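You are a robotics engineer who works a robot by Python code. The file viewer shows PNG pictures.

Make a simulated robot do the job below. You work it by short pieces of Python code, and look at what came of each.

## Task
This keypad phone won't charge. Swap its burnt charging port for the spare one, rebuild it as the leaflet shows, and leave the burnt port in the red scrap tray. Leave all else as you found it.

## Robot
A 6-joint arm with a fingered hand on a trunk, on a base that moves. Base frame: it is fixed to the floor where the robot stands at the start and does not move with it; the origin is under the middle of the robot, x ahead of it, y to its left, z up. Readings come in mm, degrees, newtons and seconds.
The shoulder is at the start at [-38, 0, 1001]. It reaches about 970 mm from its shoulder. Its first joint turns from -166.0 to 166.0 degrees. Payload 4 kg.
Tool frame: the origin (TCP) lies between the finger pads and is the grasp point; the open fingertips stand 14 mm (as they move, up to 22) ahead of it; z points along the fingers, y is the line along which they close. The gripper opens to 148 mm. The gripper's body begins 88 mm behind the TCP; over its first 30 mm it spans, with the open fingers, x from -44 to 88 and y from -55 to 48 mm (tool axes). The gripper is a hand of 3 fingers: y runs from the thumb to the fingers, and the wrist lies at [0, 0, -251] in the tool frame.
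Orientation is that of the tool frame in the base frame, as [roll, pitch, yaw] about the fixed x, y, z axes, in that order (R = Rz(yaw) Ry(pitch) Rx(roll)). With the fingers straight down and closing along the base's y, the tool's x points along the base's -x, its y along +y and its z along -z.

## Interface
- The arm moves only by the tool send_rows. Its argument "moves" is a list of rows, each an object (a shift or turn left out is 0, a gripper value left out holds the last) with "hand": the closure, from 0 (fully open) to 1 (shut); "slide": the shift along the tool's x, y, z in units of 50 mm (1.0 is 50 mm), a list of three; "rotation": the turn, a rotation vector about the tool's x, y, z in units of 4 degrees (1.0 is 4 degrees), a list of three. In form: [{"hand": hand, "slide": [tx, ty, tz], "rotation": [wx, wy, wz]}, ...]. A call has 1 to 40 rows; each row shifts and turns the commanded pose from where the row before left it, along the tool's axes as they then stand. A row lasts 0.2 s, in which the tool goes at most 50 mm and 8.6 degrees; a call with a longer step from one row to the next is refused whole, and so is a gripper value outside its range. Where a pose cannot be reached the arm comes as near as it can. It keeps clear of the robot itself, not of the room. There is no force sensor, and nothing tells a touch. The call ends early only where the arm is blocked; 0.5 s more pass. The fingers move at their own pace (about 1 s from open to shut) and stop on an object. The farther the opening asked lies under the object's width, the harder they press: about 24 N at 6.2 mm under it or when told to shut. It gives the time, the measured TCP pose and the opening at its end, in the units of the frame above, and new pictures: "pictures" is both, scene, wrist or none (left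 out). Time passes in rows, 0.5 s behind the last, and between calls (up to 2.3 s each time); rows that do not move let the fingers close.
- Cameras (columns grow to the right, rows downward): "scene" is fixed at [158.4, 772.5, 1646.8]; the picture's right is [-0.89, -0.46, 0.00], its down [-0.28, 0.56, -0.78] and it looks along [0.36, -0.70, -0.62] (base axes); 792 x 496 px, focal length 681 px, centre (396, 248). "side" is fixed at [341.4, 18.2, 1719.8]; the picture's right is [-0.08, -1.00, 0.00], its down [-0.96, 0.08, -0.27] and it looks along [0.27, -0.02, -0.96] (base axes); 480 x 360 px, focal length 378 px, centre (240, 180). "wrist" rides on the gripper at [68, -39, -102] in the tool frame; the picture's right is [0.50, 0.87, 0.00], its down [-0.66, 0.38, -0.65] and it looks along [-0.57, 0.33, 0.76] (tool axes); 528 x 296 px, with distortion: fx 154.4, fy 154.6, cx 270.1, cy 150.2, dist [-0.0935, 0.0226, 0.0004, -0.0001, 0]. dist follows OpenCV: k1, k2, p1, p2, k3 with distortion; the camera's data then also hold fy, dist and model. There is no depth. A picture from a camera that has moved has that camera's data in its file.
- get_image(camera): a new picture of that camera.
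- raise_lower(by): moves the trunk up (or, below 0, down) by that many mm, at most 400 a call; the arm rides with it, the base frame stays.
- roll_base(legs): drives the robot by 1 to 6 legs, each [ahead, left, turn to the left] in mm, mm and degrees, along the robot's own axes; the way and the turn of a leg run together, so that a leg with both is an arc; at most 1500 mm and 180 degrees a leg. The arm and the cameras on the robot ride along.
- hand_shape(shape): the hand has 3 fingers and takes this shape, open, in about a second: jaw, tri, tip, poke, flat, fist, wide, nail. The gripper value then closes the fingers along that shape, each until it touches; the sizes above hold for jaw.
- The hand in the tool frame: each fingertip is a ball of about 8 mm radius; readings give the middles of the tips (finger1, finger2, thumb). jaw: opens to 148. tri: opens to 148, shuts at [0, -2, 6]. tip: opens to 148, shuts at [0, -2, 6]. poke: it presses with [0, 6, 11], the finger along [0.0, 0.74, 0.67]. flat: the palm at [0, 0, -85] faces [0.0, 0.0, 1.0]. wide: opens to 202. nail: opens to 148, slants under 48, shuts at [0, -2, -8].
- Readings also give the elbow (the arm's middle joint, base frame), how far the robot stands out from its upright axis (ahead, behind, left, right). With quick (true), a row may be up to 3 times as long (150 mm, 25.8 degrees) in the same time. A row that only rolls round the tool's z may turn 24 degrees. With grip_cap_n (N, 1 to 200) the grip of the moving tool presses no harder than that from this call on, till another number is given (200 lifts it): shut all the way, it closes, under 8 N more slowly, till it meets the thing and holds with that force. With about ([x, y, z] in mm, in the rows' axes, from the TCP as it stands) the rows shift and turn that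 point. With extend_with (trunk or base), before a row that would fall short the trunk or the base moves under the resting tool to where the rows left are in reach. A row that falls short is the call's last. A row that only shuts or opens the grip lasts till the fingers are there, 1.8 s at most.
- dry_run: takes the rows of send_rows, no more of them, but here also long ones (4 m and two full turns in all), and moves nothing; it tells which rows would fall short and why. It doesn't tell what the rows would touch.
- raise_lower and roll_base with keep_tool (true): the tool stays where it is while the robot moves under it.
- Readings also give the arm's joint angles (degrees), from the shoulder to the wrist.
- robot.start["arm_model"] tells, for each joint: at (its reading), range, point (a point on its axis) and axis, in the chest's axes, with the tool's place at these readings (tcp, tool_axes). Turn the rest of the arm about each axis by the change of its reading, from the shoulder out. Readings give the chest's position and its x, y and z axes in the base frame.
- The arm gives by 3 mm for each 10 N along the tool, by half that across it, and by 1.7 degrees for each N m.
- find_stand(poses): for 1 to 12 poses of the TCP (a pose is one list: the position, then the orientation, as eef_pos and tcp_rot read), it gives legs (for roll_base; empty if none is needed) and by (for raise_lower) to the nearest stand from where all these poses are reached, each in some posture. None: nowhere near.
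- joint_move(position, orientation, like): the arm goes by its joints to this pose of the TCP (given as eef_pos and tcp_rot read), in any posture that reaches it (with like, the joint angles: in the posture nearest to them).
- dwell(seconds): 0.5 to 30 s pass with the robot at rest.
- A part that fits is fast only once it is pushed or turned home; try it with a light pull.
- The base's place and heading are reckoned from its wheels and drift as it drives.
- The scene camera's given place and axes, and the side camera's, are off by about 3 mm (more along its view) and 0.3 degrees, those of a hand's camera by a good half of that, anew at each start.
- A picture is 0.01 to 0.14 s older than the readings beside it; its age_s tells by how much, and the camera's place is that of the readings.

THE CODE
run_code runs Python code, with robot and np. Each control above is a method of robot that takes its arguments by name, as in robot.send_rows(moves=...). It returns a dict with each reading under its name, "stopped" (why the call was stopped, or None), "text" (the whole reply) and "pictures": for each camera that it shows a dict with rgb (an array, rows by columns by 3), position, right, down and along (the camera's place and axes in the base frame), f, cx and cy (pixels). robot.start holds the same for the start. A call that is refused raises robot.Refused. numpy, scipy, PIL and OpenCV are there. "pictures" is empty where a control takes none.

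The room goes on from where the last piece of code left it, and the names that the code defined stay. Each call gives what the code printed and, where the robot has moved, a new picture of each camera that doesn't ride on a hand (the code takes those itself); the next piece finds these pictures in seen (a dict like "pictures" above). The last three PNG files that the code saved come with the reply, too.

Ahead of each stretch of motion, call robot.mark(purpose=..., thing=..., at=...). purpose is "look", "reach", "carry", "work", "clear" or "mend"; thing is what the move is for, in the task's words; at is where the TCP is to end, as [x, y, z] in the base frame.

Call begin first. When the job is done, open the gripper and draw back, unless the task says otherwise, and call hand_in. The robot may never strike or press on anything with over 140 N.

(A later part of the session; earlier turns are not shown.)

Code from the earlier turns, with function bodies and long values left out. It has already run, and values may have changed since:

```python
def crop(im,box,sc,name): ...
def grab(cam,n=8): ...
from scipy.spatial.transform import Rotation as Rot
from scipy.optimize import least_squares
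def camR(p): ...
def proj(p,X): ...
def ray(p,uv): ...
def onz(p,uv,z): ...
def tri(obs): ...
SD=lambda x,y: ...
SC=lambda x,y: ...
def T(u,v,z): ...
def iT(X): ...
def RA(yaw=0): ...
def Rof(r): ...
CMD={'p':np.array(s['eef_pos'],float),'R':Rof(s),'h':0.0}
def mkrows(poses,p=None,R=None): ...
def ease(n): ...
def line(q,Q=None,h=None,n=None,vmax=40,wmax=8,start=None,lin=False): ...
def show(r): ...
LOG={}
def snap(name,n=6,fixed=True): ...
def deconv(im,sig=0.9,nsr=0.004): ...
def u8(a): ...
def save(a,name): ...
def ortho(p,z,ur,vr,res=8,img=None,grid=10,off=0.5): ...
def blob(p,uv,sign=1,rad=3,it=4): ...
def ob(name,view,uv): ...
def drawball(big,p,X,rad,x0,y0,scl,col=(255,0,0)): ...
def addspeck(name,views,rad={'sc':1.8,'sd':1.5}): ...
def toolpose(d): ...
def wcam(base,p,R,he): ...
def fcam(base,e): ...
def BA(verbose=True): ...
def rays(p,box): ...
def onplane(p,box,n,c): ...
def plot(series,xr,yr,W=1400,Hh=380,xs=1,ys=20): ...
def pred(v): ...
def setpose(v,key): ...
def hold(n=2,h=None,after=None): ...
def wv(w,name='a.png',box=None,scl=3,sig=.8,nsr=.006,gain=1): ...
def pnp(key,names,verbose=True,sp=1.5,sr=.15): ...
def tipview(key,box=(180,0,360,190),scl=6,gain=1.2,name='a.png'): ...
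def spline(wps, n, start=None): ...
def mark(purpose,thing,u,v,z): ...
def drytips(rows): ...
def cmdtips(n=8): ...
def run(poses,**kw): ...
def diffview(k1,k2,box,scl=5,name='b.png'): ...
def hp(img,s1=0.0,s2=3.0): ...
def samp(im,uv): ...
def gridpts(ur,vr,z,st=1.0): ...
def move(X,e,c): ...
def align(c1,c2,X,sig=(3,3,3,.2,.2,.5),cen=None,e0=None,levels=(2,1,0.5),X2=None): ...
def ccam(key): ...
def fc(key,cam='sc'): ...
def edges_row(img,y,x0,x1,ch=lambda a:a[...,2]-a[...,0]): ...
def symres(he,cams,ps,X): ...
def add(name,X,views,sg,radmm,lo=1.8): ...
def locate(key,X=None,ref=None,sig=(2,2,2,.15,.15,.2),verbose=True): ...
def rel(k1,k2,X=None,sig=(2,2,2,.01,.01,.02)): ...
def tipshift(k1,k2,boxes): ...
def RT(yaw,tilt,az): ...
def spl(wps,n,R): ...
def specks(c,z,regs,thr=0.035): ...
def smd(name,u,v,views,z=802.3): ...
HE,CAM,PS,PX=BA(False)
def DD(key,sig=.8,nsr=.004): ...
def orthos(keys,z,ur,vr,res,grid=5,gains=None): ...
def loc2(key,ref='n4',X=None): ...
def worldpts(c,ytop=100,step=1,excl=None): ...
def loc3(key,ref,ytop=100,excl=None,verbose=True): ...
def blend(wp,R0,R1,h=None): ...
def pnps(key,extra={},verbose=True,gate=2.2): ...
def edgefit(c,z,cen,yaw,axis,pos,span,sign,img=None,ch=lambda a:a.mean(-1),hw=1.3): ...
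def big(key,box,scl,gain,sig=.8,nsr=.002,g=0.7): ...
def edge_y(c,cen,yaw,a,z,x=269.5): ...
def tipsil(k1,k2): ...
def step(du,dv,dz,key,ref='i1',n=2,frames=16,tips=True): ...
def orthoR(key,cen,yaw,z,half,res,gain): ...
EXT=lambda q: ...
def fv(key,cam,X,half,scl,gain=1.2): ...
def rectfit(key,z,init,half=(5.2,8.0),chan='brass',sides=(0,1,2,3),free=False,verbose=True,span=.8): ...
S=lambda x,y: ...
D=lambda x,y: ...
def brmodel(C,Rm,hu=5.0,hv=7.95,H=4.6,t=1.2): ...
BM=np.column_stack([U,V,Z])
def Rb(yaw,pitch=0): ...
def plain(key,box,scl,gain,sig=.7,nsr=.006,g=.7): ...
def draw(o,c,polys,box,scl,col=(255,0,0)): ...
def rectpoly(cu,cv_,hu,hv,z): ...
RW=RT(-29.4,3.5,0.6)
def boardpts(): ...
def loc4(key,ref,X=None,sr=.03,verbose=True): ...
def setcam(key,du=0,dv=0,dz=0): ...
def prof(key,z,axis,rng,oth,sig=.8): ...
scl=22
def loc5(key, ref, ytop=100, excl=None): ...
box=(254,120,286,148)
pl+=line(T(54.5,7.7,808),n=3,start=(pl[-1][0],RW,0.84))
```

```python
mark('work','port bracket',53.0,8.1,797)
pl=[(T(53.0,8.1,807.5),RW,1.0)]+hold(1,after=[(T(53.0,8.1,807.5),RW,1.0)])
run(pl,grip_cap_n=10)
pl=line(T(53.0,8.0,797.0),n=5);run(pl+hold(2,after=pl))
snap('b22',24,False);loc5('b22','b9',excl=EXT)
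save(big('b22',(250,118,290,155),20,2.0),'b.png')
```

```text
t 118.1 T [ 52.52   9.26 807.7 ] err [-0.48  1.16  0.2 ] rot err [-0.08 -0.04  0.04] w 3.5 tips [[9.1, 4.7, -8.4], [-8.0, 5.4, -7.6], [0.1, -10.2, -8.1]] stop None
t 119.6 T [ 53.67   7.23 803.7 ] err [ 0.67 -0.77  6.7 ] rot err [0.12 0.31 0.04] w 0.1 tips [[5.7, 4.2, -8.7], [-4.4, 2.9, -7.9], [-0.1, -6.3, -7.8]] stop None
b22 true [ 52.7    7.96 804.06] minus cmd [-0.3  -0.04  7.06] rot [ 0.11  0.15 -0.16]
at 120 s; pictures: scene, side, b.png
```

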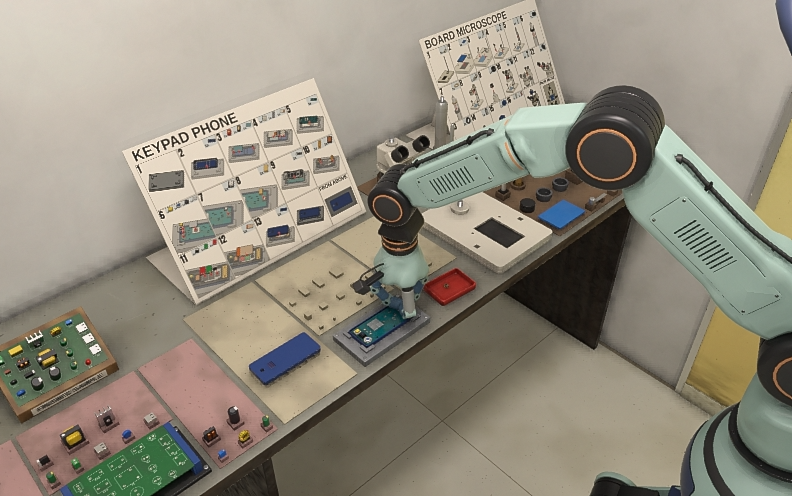

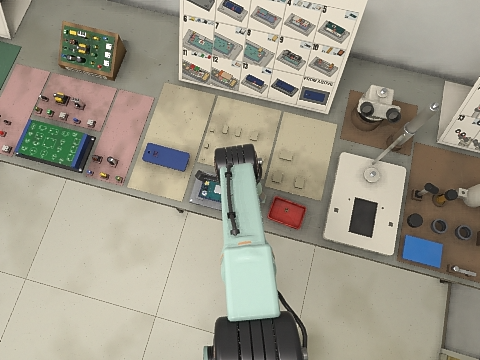

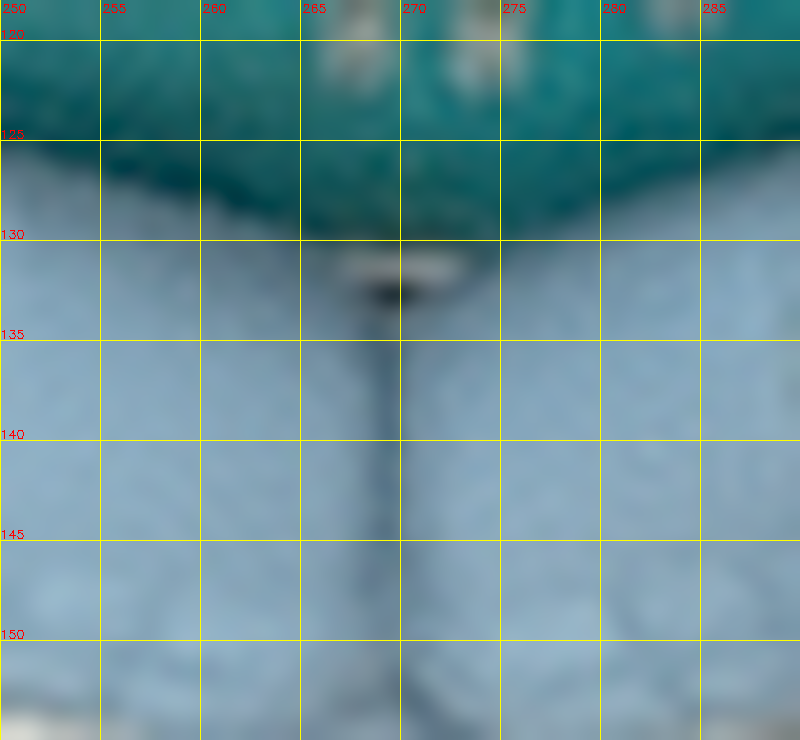

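```python
for k in ['a2','a4','cov_pre','cov_grip','cov_grip2','cov_up','c2','cov_g3','cov_up2','cov_set0','cov_set1','cov_set2','cov_left']:
    d=LOG[k];print(k,'cmd',iT(d['cmd']['p']),d['cmd']['h'],'yaw',np.round(Rot.from_matrix(d['cmd']['R']@RA(0).T).as_rotvec(degrees=True),1),'true',iT(d['p']) if 'p' in d else None,'cam' in d,'sc' in d,d['r']['fingertips'],d['r']['grip_width'])
save(np.vstack([np.hstack([wv(LOG[k]['w'],None,scl=1.5,gain=1.2) for k in ks]) for ks in [('c2','cov_g3'),('cov_up2','cov_set0'),('cov_set2','cov_left')]]),'a.png')
LOG['b22']['sc']=grab('scene',16);LOG['b22']['sd']=grab('side',16)
save(np.hstack([fv('b22','sc',T(-165,62,800),50,8),fv('b22','sd',T(-165,62,800),40,10)]),'b.png')
```

```text
a2 cmd [  0.  11. 885.] 0.33 yaw [ 0. -0.  0.] true [ -0.78  11.35 885.13] True True [[49.0, 28.3, 6.1], [-49.8, 28.2, 6.7], [-0.2, -57.5, 6.5]] 98.1
a4 cmd [  2.4  17.9 842. ] 0.39 yaw [0. 0. 0.] true [  2.01  18.14 842.46] True False [[46.0, 27.1, 6.0], [-45.2, 25.9, 6.6], [-0.1, -53.2, 5.5]] 90.3
cov_pre cmd [  2.2  18.2 816. ] 0.41 yaw [0. 0. 0.] true [  1.94  18.22 816.03] True True [[43.9, 25.0, 5.0], [-44.1, 25.4, 6.2], [0.2, -51.1, 6.2]] 85.7
cov_grip cmd [  2.2  18.2 816. ] 1.0 yaw [0. 0. 0.] true [  1.99  18.09 815.93] True True [[25.9, 20.3, 4.3], [-25.3, 20.3, 4.7], [0.8, -39.5, 6.4]] 60.6
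cov_grip2 cmd [  2.2  18.2 816. ] 1.0 yaw [0. 0. 0.] true [  1.96  18.17 816.31] True True [[25.9, 20.3, 4.3], [-25.3, 20.3, 4.7], [0.8, -39.5, 6.4]] 60.6
cov_up cmd [  2.2  18.2 824. ] 1.0 yaw [0. 0. 0.] true [  2.29  18.72 823.83] True True [[18.5, 17.3, 3.6], [-20.6, 17.0, 3.6], [-0.5, -33.2, 5.9]] 47.1
c2 cmd [ 29.5   7.2 829. ] 0.48 yaw [  0.   0. -30.] true [ 29.3    7.52 829.35] True True [[39.4, 23.3, 6.6], [-39.1, 23.3, 5.7], [0.2, -46.3, 5.7]] 75.9
cov_g3 cmd [ 29.    6.2 815. ] 1.0 yaw [  0.    0.  -29.2] true None True True [[31.2, 19.3, 5.6], [-31.1, 18.2, 5.3], [0.4, -34.2, 5.2]] 54.9
cov_up2 cmd [ 29.    6.2 832. ] 1.0 yaw [  0.    0.  -29.2] true None False True [[32.4, 17.6, 5.4], [-30.3, 18.2, 6.0], [0.4, -34.2, 5.2]] 54.1
cov_set0 cmd [-153.    65.5  805. ] 1.0 yaw [  0.   0. -30.] true None False True [[32.4, 17.6, 5.4], [-30.3, 18.2, 6.0], [-0.1, -34.5, 6.7]] 54.6
cov_set1 cmd [-138.   62.  801.] 1.0 yaw [  0.   0. -30.] true [-137.2    61.9   801.51] True True [[32.4, 17.6, 5.4], [-30.3, 18.2, 6.0], [0.1, -33.9, 6.3]] 54.4
cov_set2 cmd [-138.    62.   797.8] 1.0 yaw [  0.   0. -30.] true None False True [[32.4, 17.6, 5.4], [-30.3, 18.2, 6.0], [0.1, -33.9, 6.3]] 54.4
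cov_left cmd [-122.   53.  838.] 0.5 yaw [  0.   0. -30.] true [-121.1    52.91  838.19] True True [[38.8, 22.9, 6.6], [-38.5, 23.5, 6.8], [0.1, -45.8, 6.3]] 73.9
at 120 s; pictures: a.png, b.png
```

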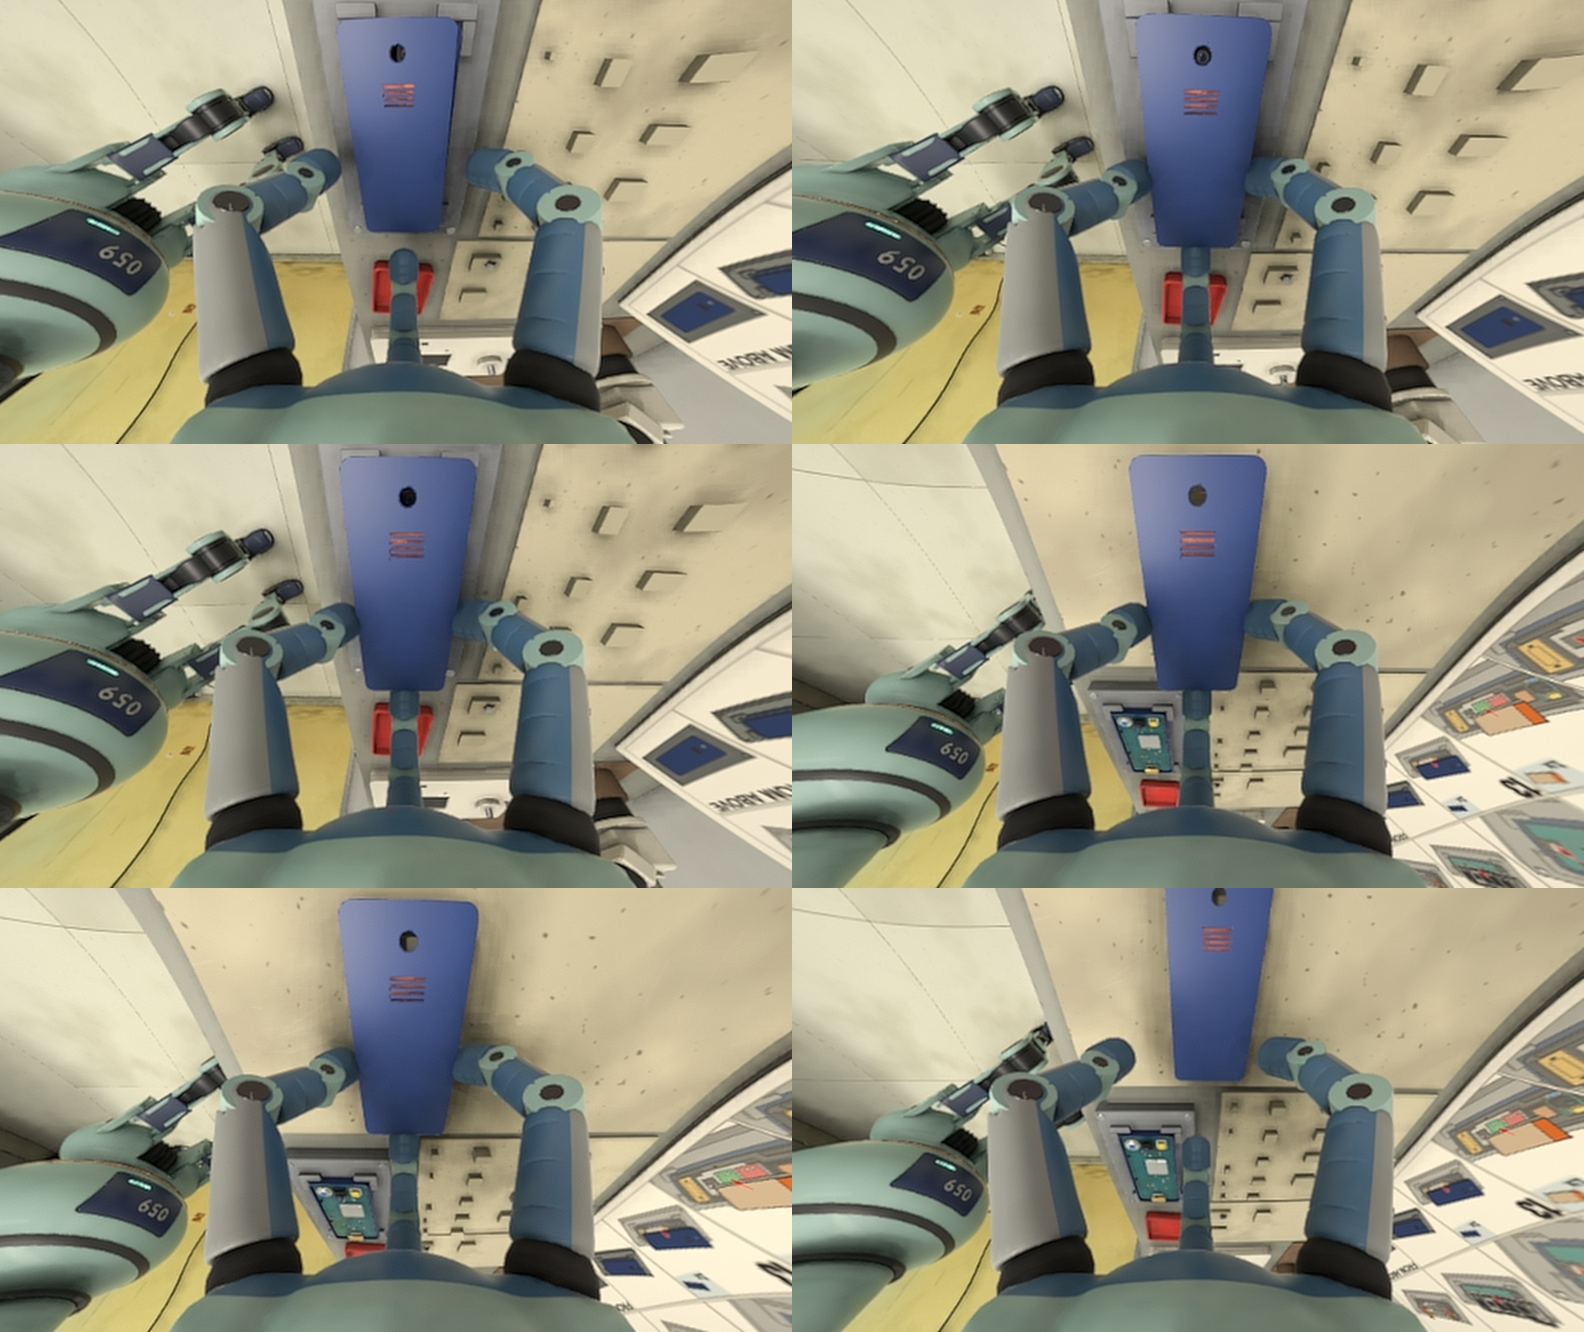

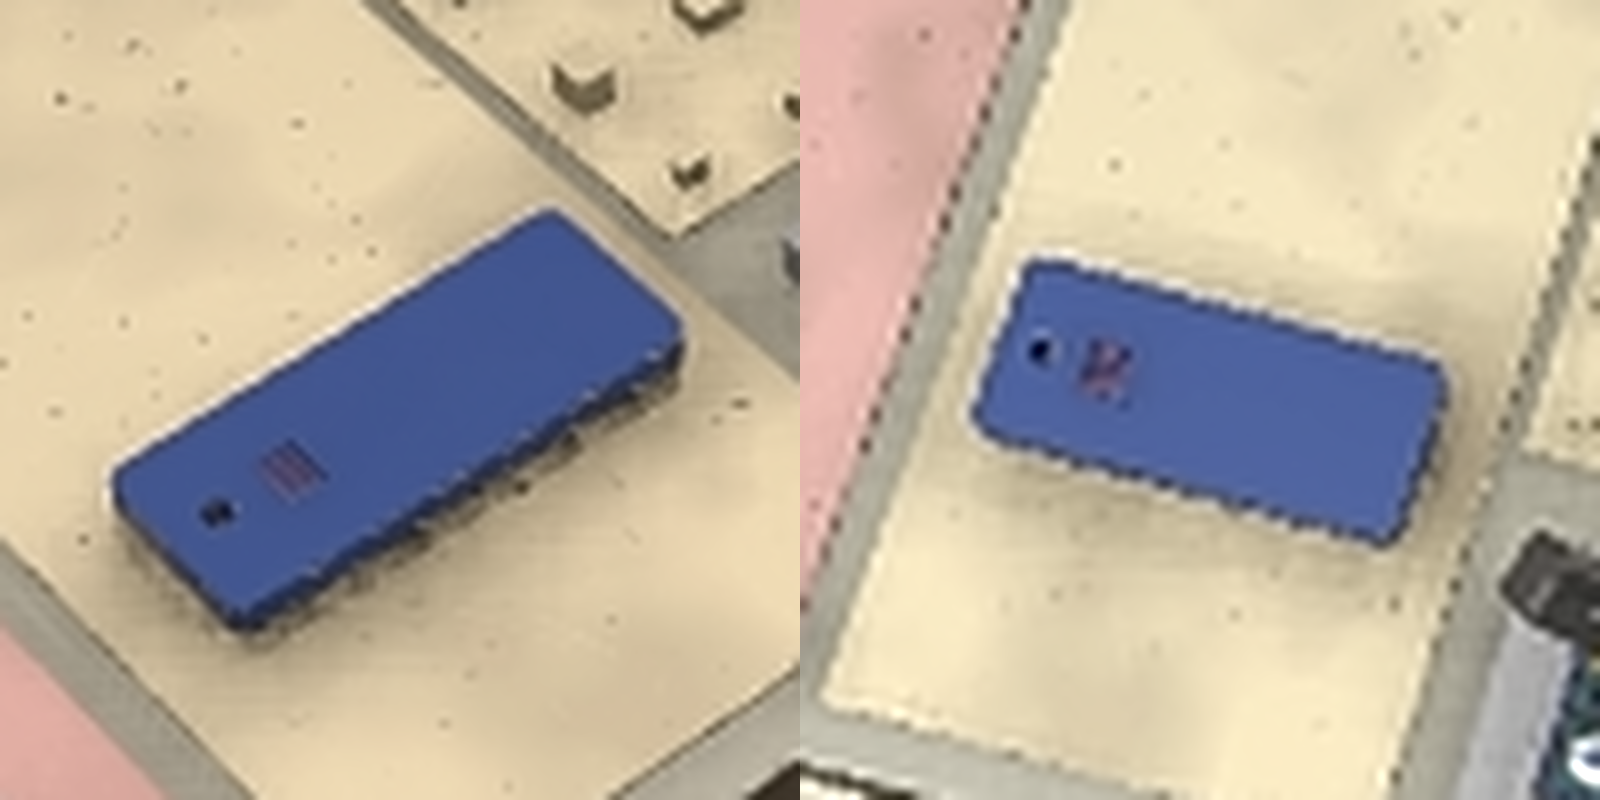

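```python
print({k:np.round(iT(v),2) for k,v in PX.items()})
save(np.hstack([ortho(LOG[k]['cam'],813,(-65,70),(-28,45),5.5,DD(k)*1.5,grid=10) for k in ['a2','a4']]),'a.png')
save(np.hstack([ortho(LOG[k]['cam'],z,(-65,70),(-28,45),5.5,DD(k)*1.5,grid=10) for k,z in [('cov_pre',813),('n1',803.1)]]),'b.png')
```

```text
{'s1': array([-69.79,  44.69, 795.47]), 's2': array([ 74.66,  45.31, 795.64]), 's3': array([ 73.58, -29.46, 795.52]), 's4': array([-69.69, -28.32, 795.54]), 'hole': array([-42.45,   8.76, 812.99]), 'm1': array([-160.27,  202.16,  784.43]), 'm2': array([-138.46,  205.05,  784.33]), 'm3': array([-131.71,  224.84,  784.44]), 'm4': array([-106.58,   26.07,  784.42]), 'm5': array([-153.5 ,   39.21,  784.42]), 'h1': array([284.29,  37.54, 800.48]), 'h2': array([310.89,  72.96, 800.36]), 'h3': array([420.56,  37.42, 800.35]), 'h4': array([394.85,  72.49, 799.96]), 'b1': array([-26.53, -11.85, 802.62]), 'b2': array([ 11.94, -12.56, 803.97]), 'mot': array([-42.4 ,  -4.77, 804.61]), 'k2': array([-213.32,  123.05,  784.42]), 'k4': array([-213.24,  144.26,  784.4 ]), 'k5': array([ 62.49, 141.72, 784.41]), 'k6': array([-138.22,  186.83,  784.39]), 'k7': array([-178.35,  120.44,  784.42]), 'k8': array([-188.02,  135.72,  784.43]), 'k10': array([-126.13,  159.6 ,  784.42]), 'k12': array([-204.75,  111.04,  784.46]), 'k13': array([-53.17, 127.83, 784.42]), 'k14': array([-222.46,  152.28,  784.42]), 'k15': array([-202.41,  151.36,  784.42]), 'k16': array([ 47.38, 151.8 , 784.42]), 'k17': array([-150.42,  180.13,  784.43]), 'k18': array([-137.55,  115.62,  784.42]), 'k19': array([ 31.39, 246.36, 784.43]), 'k20': array([-17.77, 161.87, 784.44]), 'k21': array([-190.88,    6.58,  784.42]), 'k22': array([-202.65,    0.28,  784.42]), 'k23': array([ 74.01, 184.98, 784.44]), 'k24':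 array([-174.33,  240.31,  784.42]), 'k25': array([-134.34,  125.43,  784.43]), 'k26': array([-190.84,  203.51,  784.45]), 'k27': array([-191.  ,  241.91,  784.34]), 'k28': array([-156.69,  195.8 ,  784.42]), 'k29': array([-52.37, 154.53, 784.41]), 'k30': array([-160.96,  111.4 ,  784.42]), 'k31': array([-112.96,   25.45,  784.42]), 'k32': array([-192.2 ,   22.65,  784.42]), 'k33': array([-191.59,  119.38,  784.42]), 'k34': array([  2.39,  89.57, 784.41]), 'k35': array([-202.49,  -21.  ,  784.42]), 'k36': array([-148.62,  130.17,  784.43]), 'k37': array([-126.88,  144.27,  784.42]), 'k38': array([-146.26,  173.41,  784.44]), 'k39': array([-162.53,   -1.56,  784.42]), 'k40': array([-19.04, 171.87, 784.41]), 'k41': array([-171.82,  160.24,  784.41]), 'k42': array([-184.15,    9.63,  784.42]), 'k43': array([-165.83,  170.11,  784.47]), 'k44': array([-11.99,  85.49, 784.45]), 'k45': array([-53.5 , 110.77, 784.44]), 'k46': array([-145.36,  119.63,  784.42]), 'k47': array([-60.89, 108.87, 784.44]), 'k48': array([-134.19,  140.68,  784.42]), 'k49': array([ 49.85, 110.32, 784.42]), 'k50': array([-134.23,  148.37,  784.42]), 'k51': array([-32.39,  89.75, 784.42]), 'k52': array([-67.31, 219.32, 784.42]), 'k53': array([-191.63,  180.96,  784.44]), 'k54': array([-123.12,   38.07,  784.42]), 'k55': array([-133.64,  247.04,  784.45]), 'k56': array([181.79, 120.32, 784.41]), 'k57': array([-195.25,  113.02,  784.42]), 'k58': array([-45.04, 247.67, 784.47]), 'k59': array([ 59.77, 235.49, 784.41]), 'k60': array([-202.78,  137.68,  784.42]), 'k61': array([-22.87, 116.07, 784.39]), 'k62': array([-119.15,  202.98,  784.39]), 'k63': array([ 18.01, 164.6 , 784.41]), 'k64': array([-196.42,  218.25,  784.42]), 'k65': array([-32.36, 151.01, 784.4 ]), 'k66': array([-186.4 ,   16.4 ,  784.43]), 'k67':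 array([-178.2 ,  158.64,  784.42]), 'k68': array([ 13.12, 210.47, 784.43]), 'd1': array([ 33.09,   7.37, 802.19]), 'd2': array([ 33.28,  11.95, 802.27]), 'd3': array([ 30.41,  19.17, 802.22]), 'd4': array([ 24.43,   0.01, 802.23]), 'd5': array([ 10.49,  21.61, 802.24])}
at 120 s; pictures: a.png, b.png
```

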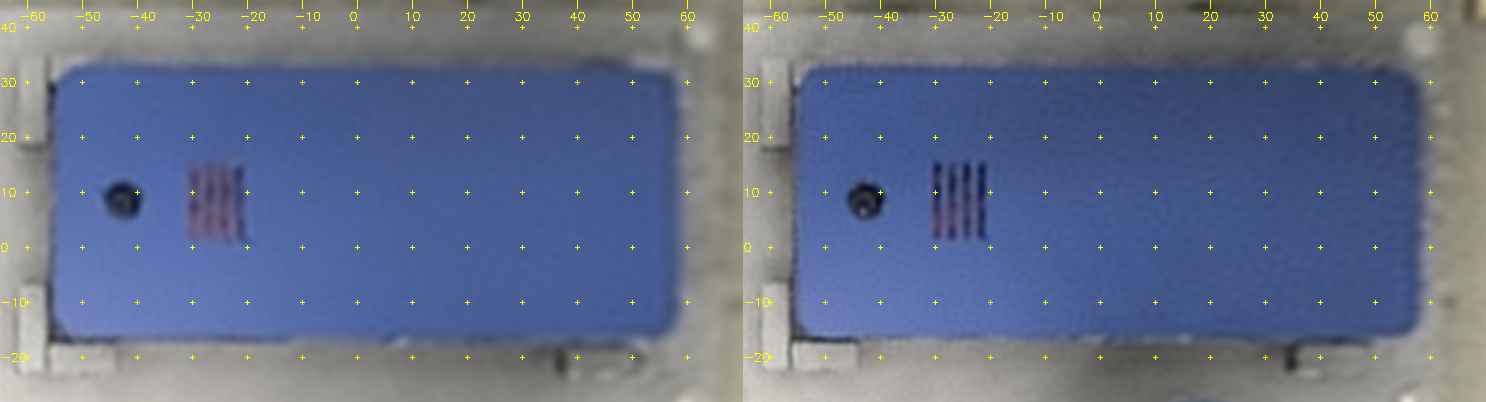

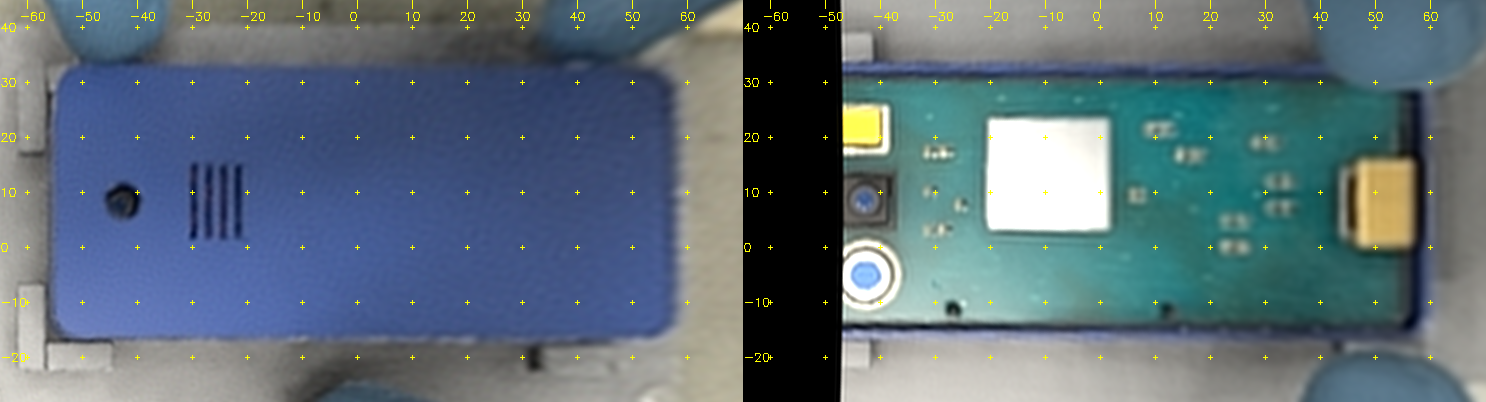

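```python
DIM=dict(hl=56.7,hw=24.65,rc=5.5,hx=-44.7)
def covR(x): return BM@Rot.from_euler('ZYX',x[3:6],degrees=True).as_matrix()
def covP(x,L): return T(*x[:3])+np.asarray(L)@covR(x).T
def outline(dim=DIM,step=2.):
    hl,hw=dim['hl'],dim['hw'];P=[];N=[];S=[]
    for a in np.arange(-hl+8,hl-7.9,step):
        for s,i in ((-1,2),(1,3)): P.append((a,s*hw,0));N.append((0,s,0));S.append(i)
    for b in np.arange(-hw+8,hw-7.9,step/2):
        for s,i in ((-1,0),(1,1)): P.append((s*hl,b,0));N.append((s,0,0));S.append(i)
    return np.array(P),np.array(N,float),np.array(S)
def covedges(c,x,sides,rng=3.0):
    P,N,S=outline();m=np.isin(S,sides);P,N,S=P[m],N[m],S[m]
    q=proj(c,covP(x,P));tq=proj(c,covP(x,P+np.cross(N,[0,0,1.])))-q;n=np.c_[tq[:,1],-tq[:,0]];n/=np.linalg.norm(n,axis=1)[:,None]
    n*=np.sign(((proj(c,covP(x,P+N))-q)*n).sum(1))[:,None]
    im=c['avg'].astype(np.float32);H_,W_=im.shape[:2];ss=np.arange(-rng,rng+.01,.1);out=[]
    for i in range(len(P)):
        pts=q[i]+ss[:,None]*n[i]
        if pts.min()<1.5 or pts[:,0].max()>W_-1.5 or pts[:,1].max()>H_-1.5: continue
        I=samp(im,pts).reshape(len(ss),3);a=I[:6].mean(0);b=I[-6:].mean(0);d=b-a
        if a[2]/a[0]<1.25 or b[2]/b[0]>1.15: continue
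        w_=np.array([.3,.59,.11]);dl=d@w_
        if dl>12: al=(I-a)@w_/dl
        else: continue
        j=np.where((al[:-1]<.5)&(al[1:]>=.5))[0]
        if len(j)!=1 or al.min()<-.25: continue
        j=j[0];s=ss[j]+.1*(.5-al[j])/(al[j+1]-al[j]);out.append((P[i],N[i],q[i]+s*n[i],n[i],S[i]))
    return out
def covfit(key,x0,sides=(0,1,2,3),sig=(5,5,5,5,3,3),cam=None,hole=True,verbose=True,dim=None):
    c=LOG[key]['cam'] if cam is None else cam;x0=np.array(x0,float);x=x0.copy();sig=np.array(sig,float)
    for rng in (6,4,3,3):
        E=covedges(c,x,sides,rng);P=np.array([e[0] for e in E]);Q=np.array([e[2] for e in E]);n=np.array([e[3] for e in E]);S=np.array([e[4] for e in E])
        f=lambda y:np.r_[((proj(c,covP(y,P))-Q)*n).sum(1)/.35,(y-x0)/sig]
        so=least_squares(f,x,loss='soft_l1');x=so.x
    r=f(x)[:len(P)]*.35
    if verbose: print(key,np.round(x,2),'n',[int((S==i).sum()) for i in range(4)],'res',[round(float(r[S==i].mean()),2) if (S==i).any() else None for i in range(4)],'rms %.2f'%np.sqrt((r**2).mean()),'sd',np.round(np.sqrt(np.diag(np.linalg.inv(so.jac.T@so.jac))),2))
    return x
for k in ['a2','a4','cov_pre']: covfit(k,(2.3,8.4,813,0,0,0),sig=(5,5,.05,3,.02,.02))
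for k in ['c2','cov_g3']: covfit(k,(2.3,6 if k=='c2' else 8,814,0,0,0))
for k in ['cov_set1','cov_left']: covfit(k,(-164,63.5,799.5,0,0,0))
```

```text
a2 [ -0.66   7.76 816.99   1.1   -0.     0.  ] n [29, 34, 28, 49] res [-0.14, -0.06, -0.56, -0.27] rms 0.47 sd [0.08 0.09 0.19 0.18 0.02 0.02]
a4 [ -0.31   7.73 815.5    0.04  -0.01   0.  ] n [27, 34, 22, 45] res [-0.12, -0.1, -0.35, -0.17] rms 0.45 sd [0.07 0.08 0.14 0.13 0.02 0.02]
cov_pre [ -0.56   7.5  814.83  -0.41  -0.     0.  ] n [28, 34, 19, 20] res [-0.07, -0.04, -0.3, -0.18] rms 0.34 sd [0.05 0.08 0.1  0.16 0.02 0.02]
c2 [  0.96   9.1  830.08  -1.71  12.13   0.1 ] n [13, 34, 23, 7] res [0.04, -0.0, -0.01, 0.01] rms 0.26 sd [0.05 0.2  0.56 0.28 0.45 0.54]
cov_g3 [  0.4    6.87 815.11  -0.86  -0.55   0.27] n [8, 16, 16, 3] res [0.0, -0.0, -0.09, -0.01] rms 0.30 sd [0.17 0.17 0.66 0.29 0.83 0.57]
cov_set1 [-166.08   63.39  802.79   -0.94    0.93    1.04] n [22, 9, 26, 26] res [-0.0, 0.04, -0.03, -0.02] rms 0.28 sd [0.04 0.16 0.18 0.08 0.29 1.54]
cov_left [-168.42   63.56  803.95   -0.61   -1.22   -0.25] n [0, 32, 46, 46] res [None, 0.0, -0.01, -0.03] rms 0.30 sd [0.38 0.06 0.27 0.08 0.48 0.81]
at 120 s; pictures: none, as the robot has not moved
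```

```python
def holefit(c,X0,Rm=BM,r0=3.3):
    # centre of the camera hole's rim on the cover's plane, from where the blue ends
    im=c['avg'].astype(np.float32);C=np.array(X0,float)
    for it in range(4):
        th=np.linspace(0,2*np.pi,48,endpoint=False);rr=np.arange(1.6,5.6,.05);pts=[]
        for t in th:
            d=Rm@np.array([np.cos(t),np.sin(t),0]);I=samp(im,proj(c,C+rr[:,None]*d)).reshape(len(rr),3)
            f=I[:,2]-.5*I[:,0];a=f[:8].mean();b=f[-12:].mean();al=(f-a)/(b-a);j=np.where(al<.5)[0]
            if len(j): pts.append((t,rr[j[-1]]))
        t,r=np.array(pts).T;A=np.c_[np.ones_like(t),np.cos(t),np.sin(t)];k=least_squares(lambda k:(A@k-r)/.1,[r0,0,0],loss='soft_l1').x
        C=C+Rm@np.array([k[1],k[2],0])
    return C,k[0]
for k in ['a2','a4','cov_pre']:
    c=LOG[k]['cam'];C,r=holefit(c,T(-42.45,8.76,813));print(k,iT(C),round(r,2))
    E=covedges(c,np.array([2.0,8.4,813,0,0,0]),(0,1,2,3),3)
    for s in range(4):
        W_=np.array([iT(onz(c,e[2],813)) for e in E if e[4]==s])
        if len(W_)>3:
            if s<2: kk=np.polyfit(W_[:,1]-8.4,W_[:,0],1);print('  side',s,round(kk[1],2),round(-np.degrees(kk[0]),2),len(W_))
            else: kk=np.polyfit(W_[:,0]-2,W_[:,1],1);print('  side',s,round(kk[1],2),round(np.degrees(kk[0]),2),len(W_))
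for k,z,cen in [('cov_set1',800,(-164,63.5)),('cov_left',800,(-164,63.5))]:
    c=LOG[k]['cam'];C,r=holefit(c,T(cen[0]-44.5,cen[1],z));print(k,iT(C),round(r,2))
    E=covedges(c,np.array([*cen,z,-.7,0,0]),(0,1,2,3),4)
    for s in range(4):
        W_=np.array([iT(onz(c,e[2],z)) for e in E if e[4]==s])
        if len(W_)>3:
            if s<2: kk=np.polyfit(W_[:,1]-cen[1],W_[:,0],1);print('  side',s,round(kk[1],2),round(-np.degrees(kk[0]),2),len(W_))
            else: kk=np.polyfit(W_[:,0]-cen[0],W_[:,1],1);print('  side',s,round(kk[1],2),round(np.degrees(kk[0]),2),len(W_))
```

```text
a2 [-42.55   8.5  813.  ] 3.27
  side 0 -56.2 0.92 18
  side 1 59.05 -0.05 34
  side 2 -17.48 -0.19 30
  side 3 33.92 0.64 49
a4 [-42.64   8.42 813.  ] 3.26
  side 1 58.89 -1.37 34
  side 2 -17.21 -0.71 21
  side 3 33.38 -0.04 39
cov_pre [-42.65   8.33 813.  ] 3.22
  side 1 58.36 -0.12 34
  side 2 -17.24 -0.52 20
  side 3 33.27 -0.2 20
cov_set1 [-210.34   63.86  800.  ] 3.29
  side 1 -106.01 -9.02 13
  side 2 38.16 -0.73 27
  side 3 88.95 -0.83 23
cov_left [-210.36   64.11  800.  ] 3.27
  side 1 -108.59 -0.75 22
  side 2 38.43 -0.79 48
  side 3 89.14 -0.34 48
at 120 s; pictures: none, as the robot has not moved
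```

```python
DIM.update(hl=56.75,hw=25.15,hx=-44.45)
def covfit(key,x0,sides=(0,1,2,3),sig=(5,5,5,5,3,3),cam=None,hole=True,verbose=True,rngs=(5,3,2.5,2.5)):
    c=LOG[key]['cam'] if cam is None else cam;x0=np.array(x0,float);x=x0.copy();sig=np.array(sig,float)
    rob=lambda r:np.sign(r)*np.sqrt(2*(np.sqrt(1+r*r)-1))
    for it,rng in enumerate(rngs):
        E=covedges(c,x,sides,rng);P=np.array([e[0] for e in E]);Q=np.array([e[2] for e in E]);n=np.array([e[3] for e in E]);S=np.array([e[4] for e in E])
        H0=np.array([[DIM['hx'],0,0.]]);hq=None
        if hole and it>0:
            C,r=holefit(c,covP(x,H0)[0],covR(x));hq=proj(c,C[None])
        f=lambda y:np.r_[rob(((proj(c,covP(y,P))-Q)*n).sum(1)/.4),(y-x0)/sig,[] if hq is None else (proj(c,covP(y,H0))-hq).ravel()/.12]
        so=least_squares(f,x);x=so.x
    r=((proj(c,covP(x,P))-Q)*n).sum(1)
    if verbose: print(key,np.round(x,2),'n',[int((S==i).sum()) for i in range(4)],'res',[round(float(np.median(r[S==i])),2) if (S==i).any() else None for i in range(4)],'hole',None if hq is None else np.round((proj(c,covP(x,H0))-hq)[0],2),'sd',np.round(np.sqrt(np.diag(np.linalg.inv(so.jac.T@so.jac))),2))
    return x
for k in ['a2','a4','cov_pre']: covfit(k,(1.85,8.2,813,0,0,0),sides=(1,3),sig=(5,5,.05,3,.02,.02))
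covfit('cov_g3',(2.,8,814,0,0,0),sig=(5,5,5,5,1,1))
for k in ['cov_set1','cov_left']: xm=covfit(k,(-165.5,63.6,800.8,-.7,0,0),sig=(5,5,5,5,1,1))
xm=covfit('cov_left',(-165.5,63.6,800.8,-.7,0,0),sig=(5,5,5,5,.05,.05))
for k in ['cov_up2','cov_set0']:
    p=iT(LOG[k]['cmd']['p']);x=covfit(k,(p[0]-27.5,p[1]+1.7,p[2]-.7,-.5,0,0),sig=(5,5,5,5,2,1),cam=ccam(k));print('   rel',x[:3]-p)
```

```text
a2 [  2.05   9.1  813.01   0.9   -0.    -0.  ] n [0, 35, 0, 49] res [None, -0.08, None, 0.06] hole [-0.15  0.09] sd [0.09 0.08 0.05 0.13 0.02 0.02]
a4 [  1.9    8.35 813.02   0.03  -0.01   0.  ] n [0, 35, 0, 40] res [None, -0.12, None, 0.08] hole [-0.15  0.05] sd [0.08 0.08 0.05 0.13 0.02 0.02]
cov_pre [  1.74   8.13 812.98  -0.24   0.01  -0.  ] n [0, 35, 0, 20] res [None, 0.07, None, -0.01] hole [ 0.04 -0.09] sd [0.07 0.13 0.05 0.2  0.02 0.02]
cov_g3 [  0.64   7.05 814.69  -0.39  -0.69   0.49] n [5, 17, 16, 2] res [-0.1, 0.01, 0.06, 0.27] hole [-0.04 -0.05] sd [0.05 0.07 0.28 0.09 0.29 0.45]
cov_set1 [-166.05   63.24  801.74   -0.75   -0.62    3.82] n [22, 14, 27, 24] res [-0.16, -0.07, 0.15, 0.17] hole [-0.04 -0.19] sd [0.03 0.07 0.15 0.08 0.19 0.56]
cov_left [-165.91   63.65  800.56   -0.65   -0.69    0.09] n [0, 35, 47, 45] res [None, -0.03, 0.01, -0.01] hole [0.06 0.02] sd [0.07 0.05 0.18 0.07 0.25 0.54]
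cov_left [-165.8    63.63  800.93   -0.6    -0.02   -0.  ] n [0, 35, 47, 45] res [None, -0.08, 0.05, 0.08] hole [0.08 0.09] sd [0.06 0.04 0.13 0.07 0.05 0.05]
cov_up2 [  0.28   7.09 831.62   0.31  -0.85   0.91] n [22, 18, 23, 21] res [-0.19, -0.12, 0.31, 0.47] hole [ 0.13 -0.13] sd [0.04 0.06 0.16 0.08 0.19 0.44]
   rel [-28.72   0.89  -0.38]
cov_set0 [-182.28   66.46  803.64    0.2    -2.08    0.79] n [34, 18, 30, 39] res [-0.16, -0.2, 0.33, 0.16] hole [ 0.1  -0.37] sd [0.03 0.06 0.13 0.07 0.18 0.46]
   rel [-29.28   0.96  -1.36]
at 120 s; pictures: none, as the robot has not moved
```

```python
mark('clear','port bracket',45,10,826)
pl=spl([(53,8,809),(45,10,826)],5,RW);pl=blend(pl,RW,RT(-30,2,0));pl=[(q,Q,1.0 if i<3 else 0.8) for i,(q,Q,_) in enumerate(pl)]
run(pl+hold(1,after=pl),grip_cap_n=10)
snap('b23',32,False);pnps('b23')
save(np.hstack([orthoR(k,(49.45,8.1),0,806.2,12,20,1.5) for k in ['n1','b21','b23']]),'c.png')
save(ortho(LOG['b23']['cam'],803.1,(-65,70),(-28,45),11,DD('b23')*1.4,grid=10),'b.png')
```

```text
t 121.2 T [ 45.89  11.8  826.1 ] err [0.89 1.8  0.1 ] rot err [0.2  0.15 0.12] w 28.7 tips [[19.9, 11.0, -8.0], [-19.1, 10.9, -7.6], [0.4, -22.7, -7.3]] stop None
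b23 true [ 45.79  10.66 825.85] minus cmd [ 0.79  0.66 -0.15  0.06 -0.01  0.09] n 31 rms 0.1681058662315351 sd [0.12 0.13 0.31 0.08 0.07 0.04]
at 121 s; pictures: scene, side, c.png, b.png
```

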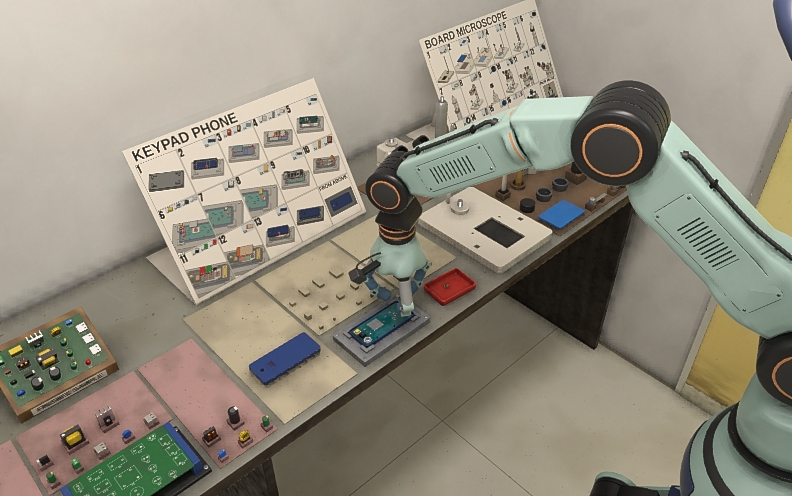

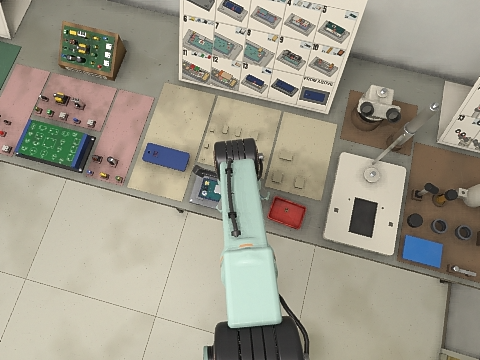

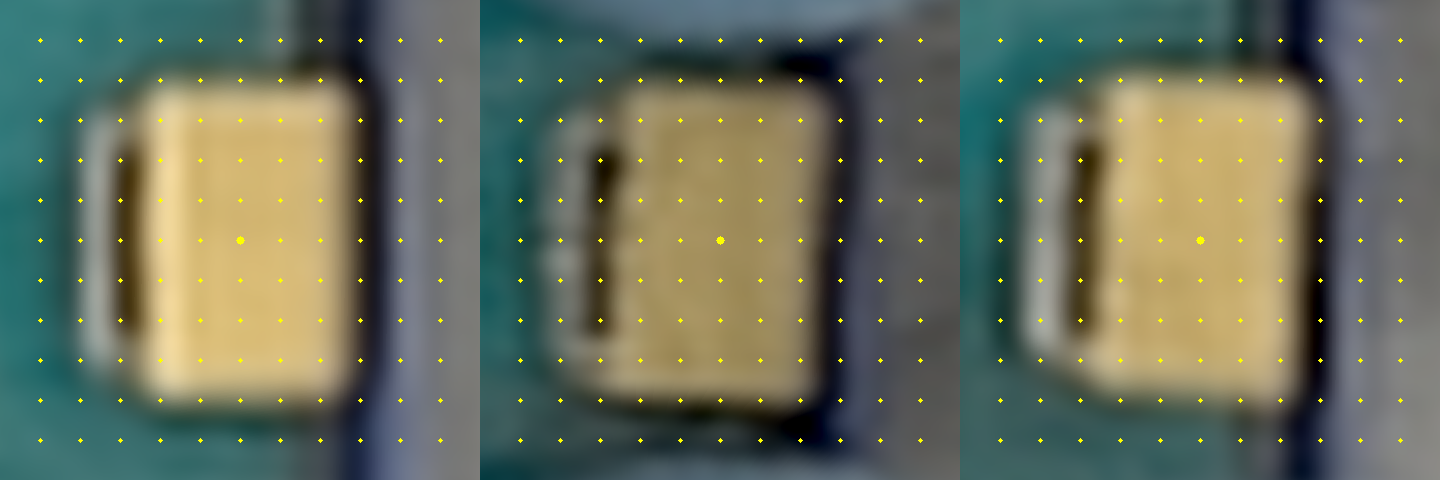

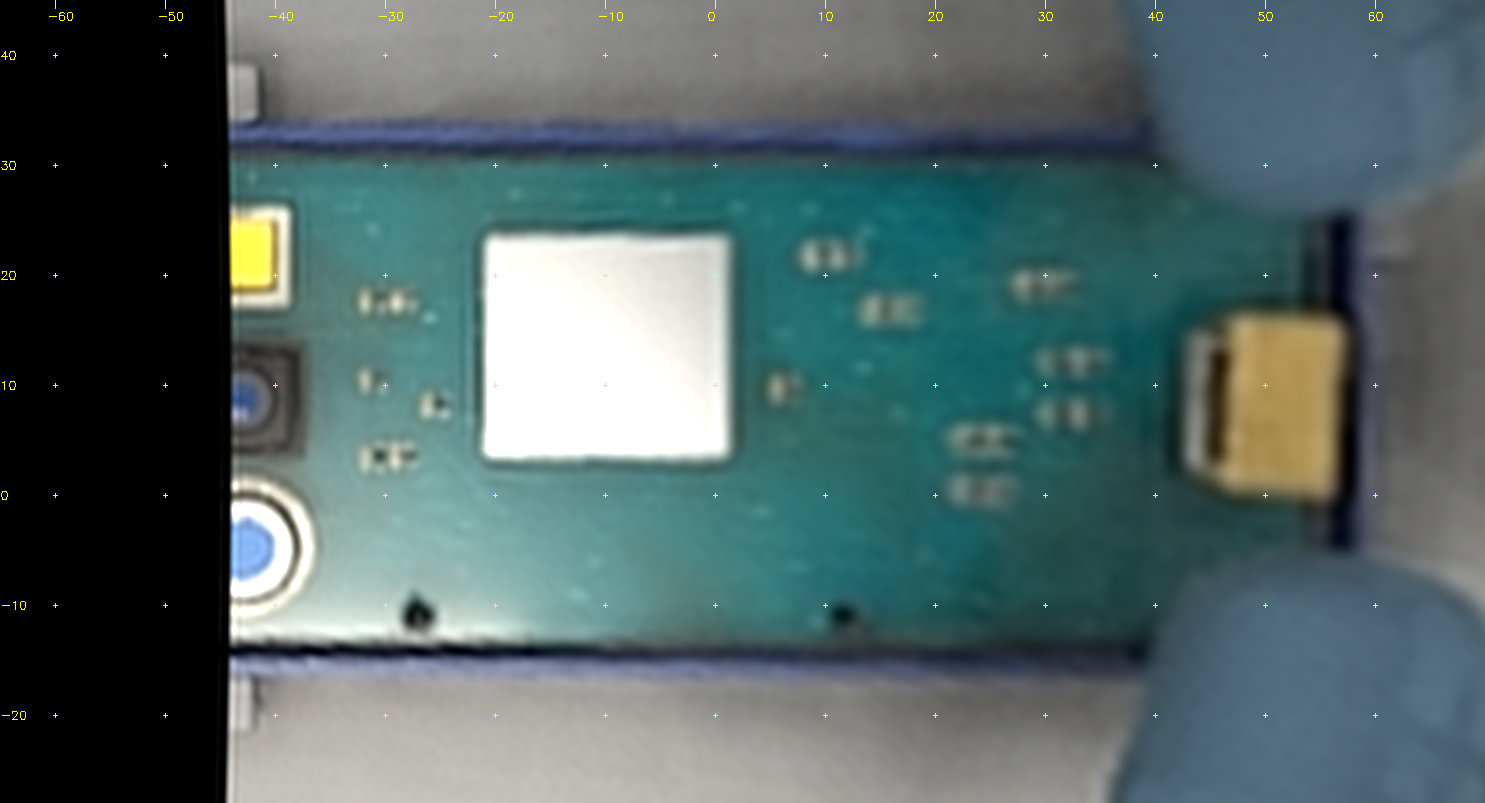

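```python
RC=RA(-30.4)
mark('reach','back cover with frame',-138,62.4,800.9)
pl=spl([(20,17,846),(-70,42,856),(-130,59,842)],10,RC);pl=blend(pl,CMD['R'],RC);pl=[(q,Q,0.8-0.3*(i+1)/10) for i,(q,Q,_) in enumerate(pl)]
print(robot.dry_run(moves=mkrows(pl+line(T(-138,62.4,830),n=2,start=(pl[-1][0],RC,.5))+[(T(-138,62.4,815),RC,.5),(T(-138,62.4,800.9),RC,.5)]))['text'])
run(pl,grip_cap_n=6)
LAST=robot.hand_shape(shape='jaw');CMD['h']=0;show(LAST)
snap('g1',16,False)
try: pnps('g1')
except Exception as e: print(e);setcam('g1')
x=covfit('g1',xm,sig=(5,5,.3,5,.1,.1))
save(wv(LOG['g1']['w'],None,scl=2,gain=1.1),'a.png')
```

```text
every row is in reach
fingertips at the last pose, as now bent (base frame): [[690.0, 154.0, 809.0], [660.0, 129.0, 809.0], [653.0, 168.0, 809.0]]
t 123.5 T [-129.03   58.8   842.5 ] err [ 0.97 -0.2   0.5 ] rot err [-0.14 -0.04 -0.1 ] w 73.5 tips [[38.9, 21.5, 6.0], [-38.7, 21.4, 5.7], [0.0, -45.1, 5.9]] stop None
t 124.4 T [-128.94   58.84  842.5 ] err [ 1.06 -0.16  0.5 ] rot err [-0.14 -0.04 -0.1 ] w 142.7 tips [[70.4, 40.4, 6.0], [-70.1, 40.0, 5.8], [0.0, -81.0, 7.2]] stop None
g1 true [-129.19   58.82  842.54] minus cmd [ 0.81 -0.18  0.54  0.06 -0.13 -0.13] n 1 rms 0.08242040849391516 sd [0.96 0.62 0.85 0.24 0.28 0.26]
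g1 [-167.23   63.69  801.64   -0.81    0.06    0.03] n [0, 35, 47, 49] res [None, 0.04, -0.03, -0.47] hole [ 0.34 -0.04] sd [0.07 0.04 0.13 0.07 0.09 0.1 ]
at 124 s; pictures: scene, side, a.png
```

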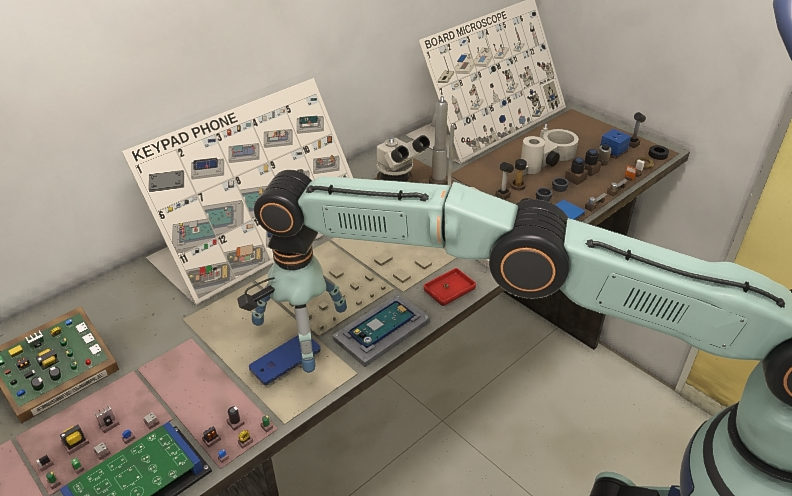

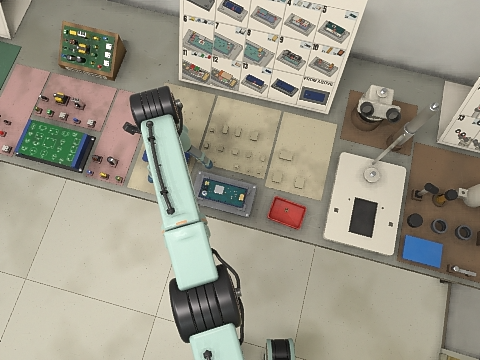

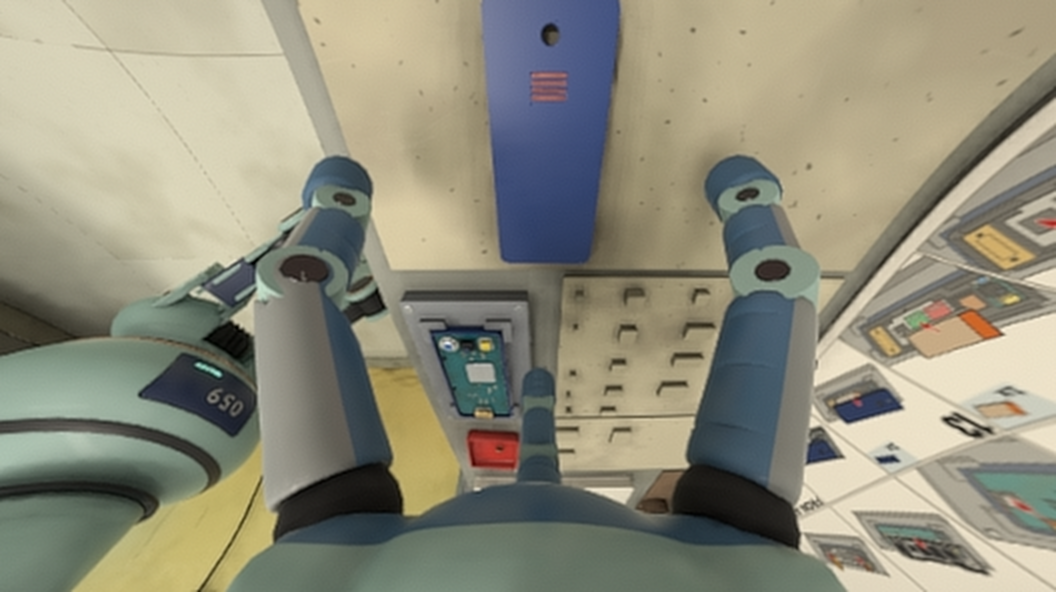

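```python
mark('reach','back cover with frame',-138.7,62.5,800.9)
pl=spl([(-137,61.8,826),(-138.7,62.5,814),(-138.7,62.5,800.9)],8,RC);pl=[(q,Q,0.5) for (q,Q,_) in pl]
run(pl+hold(1,after=pl),grip_cap_n=7)
snap('g2',16,False);setcam('g2')
x=covfit('g2',xm,sig=(5,5,2,5,.1,.1));print('rel',x[:3]-iT(CMD['p']))
save(wv(LOG['g2']['w'],None,scl=2,gain=1.1),'a.png')
```

```text
t 126.5 T [-136.56   62.39  802.4 ] err [ 2.14 -0.11  1.5 ] rot err [-0.05 -0.09 -0.1 ] w 73.7 tips [[39.1, 22.4, 6.5], [-38.8, 21.5, 5.6], [-0.5, -45.1, 6.6]] stop None
g2 [-167.95   64.07  800.63   -0.62    0.05    0.02] n [25, 13, 29, 23] res [-0.06, 0.03, 0.06, 0.07] hole [ 0.14 -0.26] sd [0.03 0.04 0.12 0.06 0.09 0.1 ]
rel [-29.25   1.57  -0.27]
at 127 s; pictures: scene, side, a.png
```

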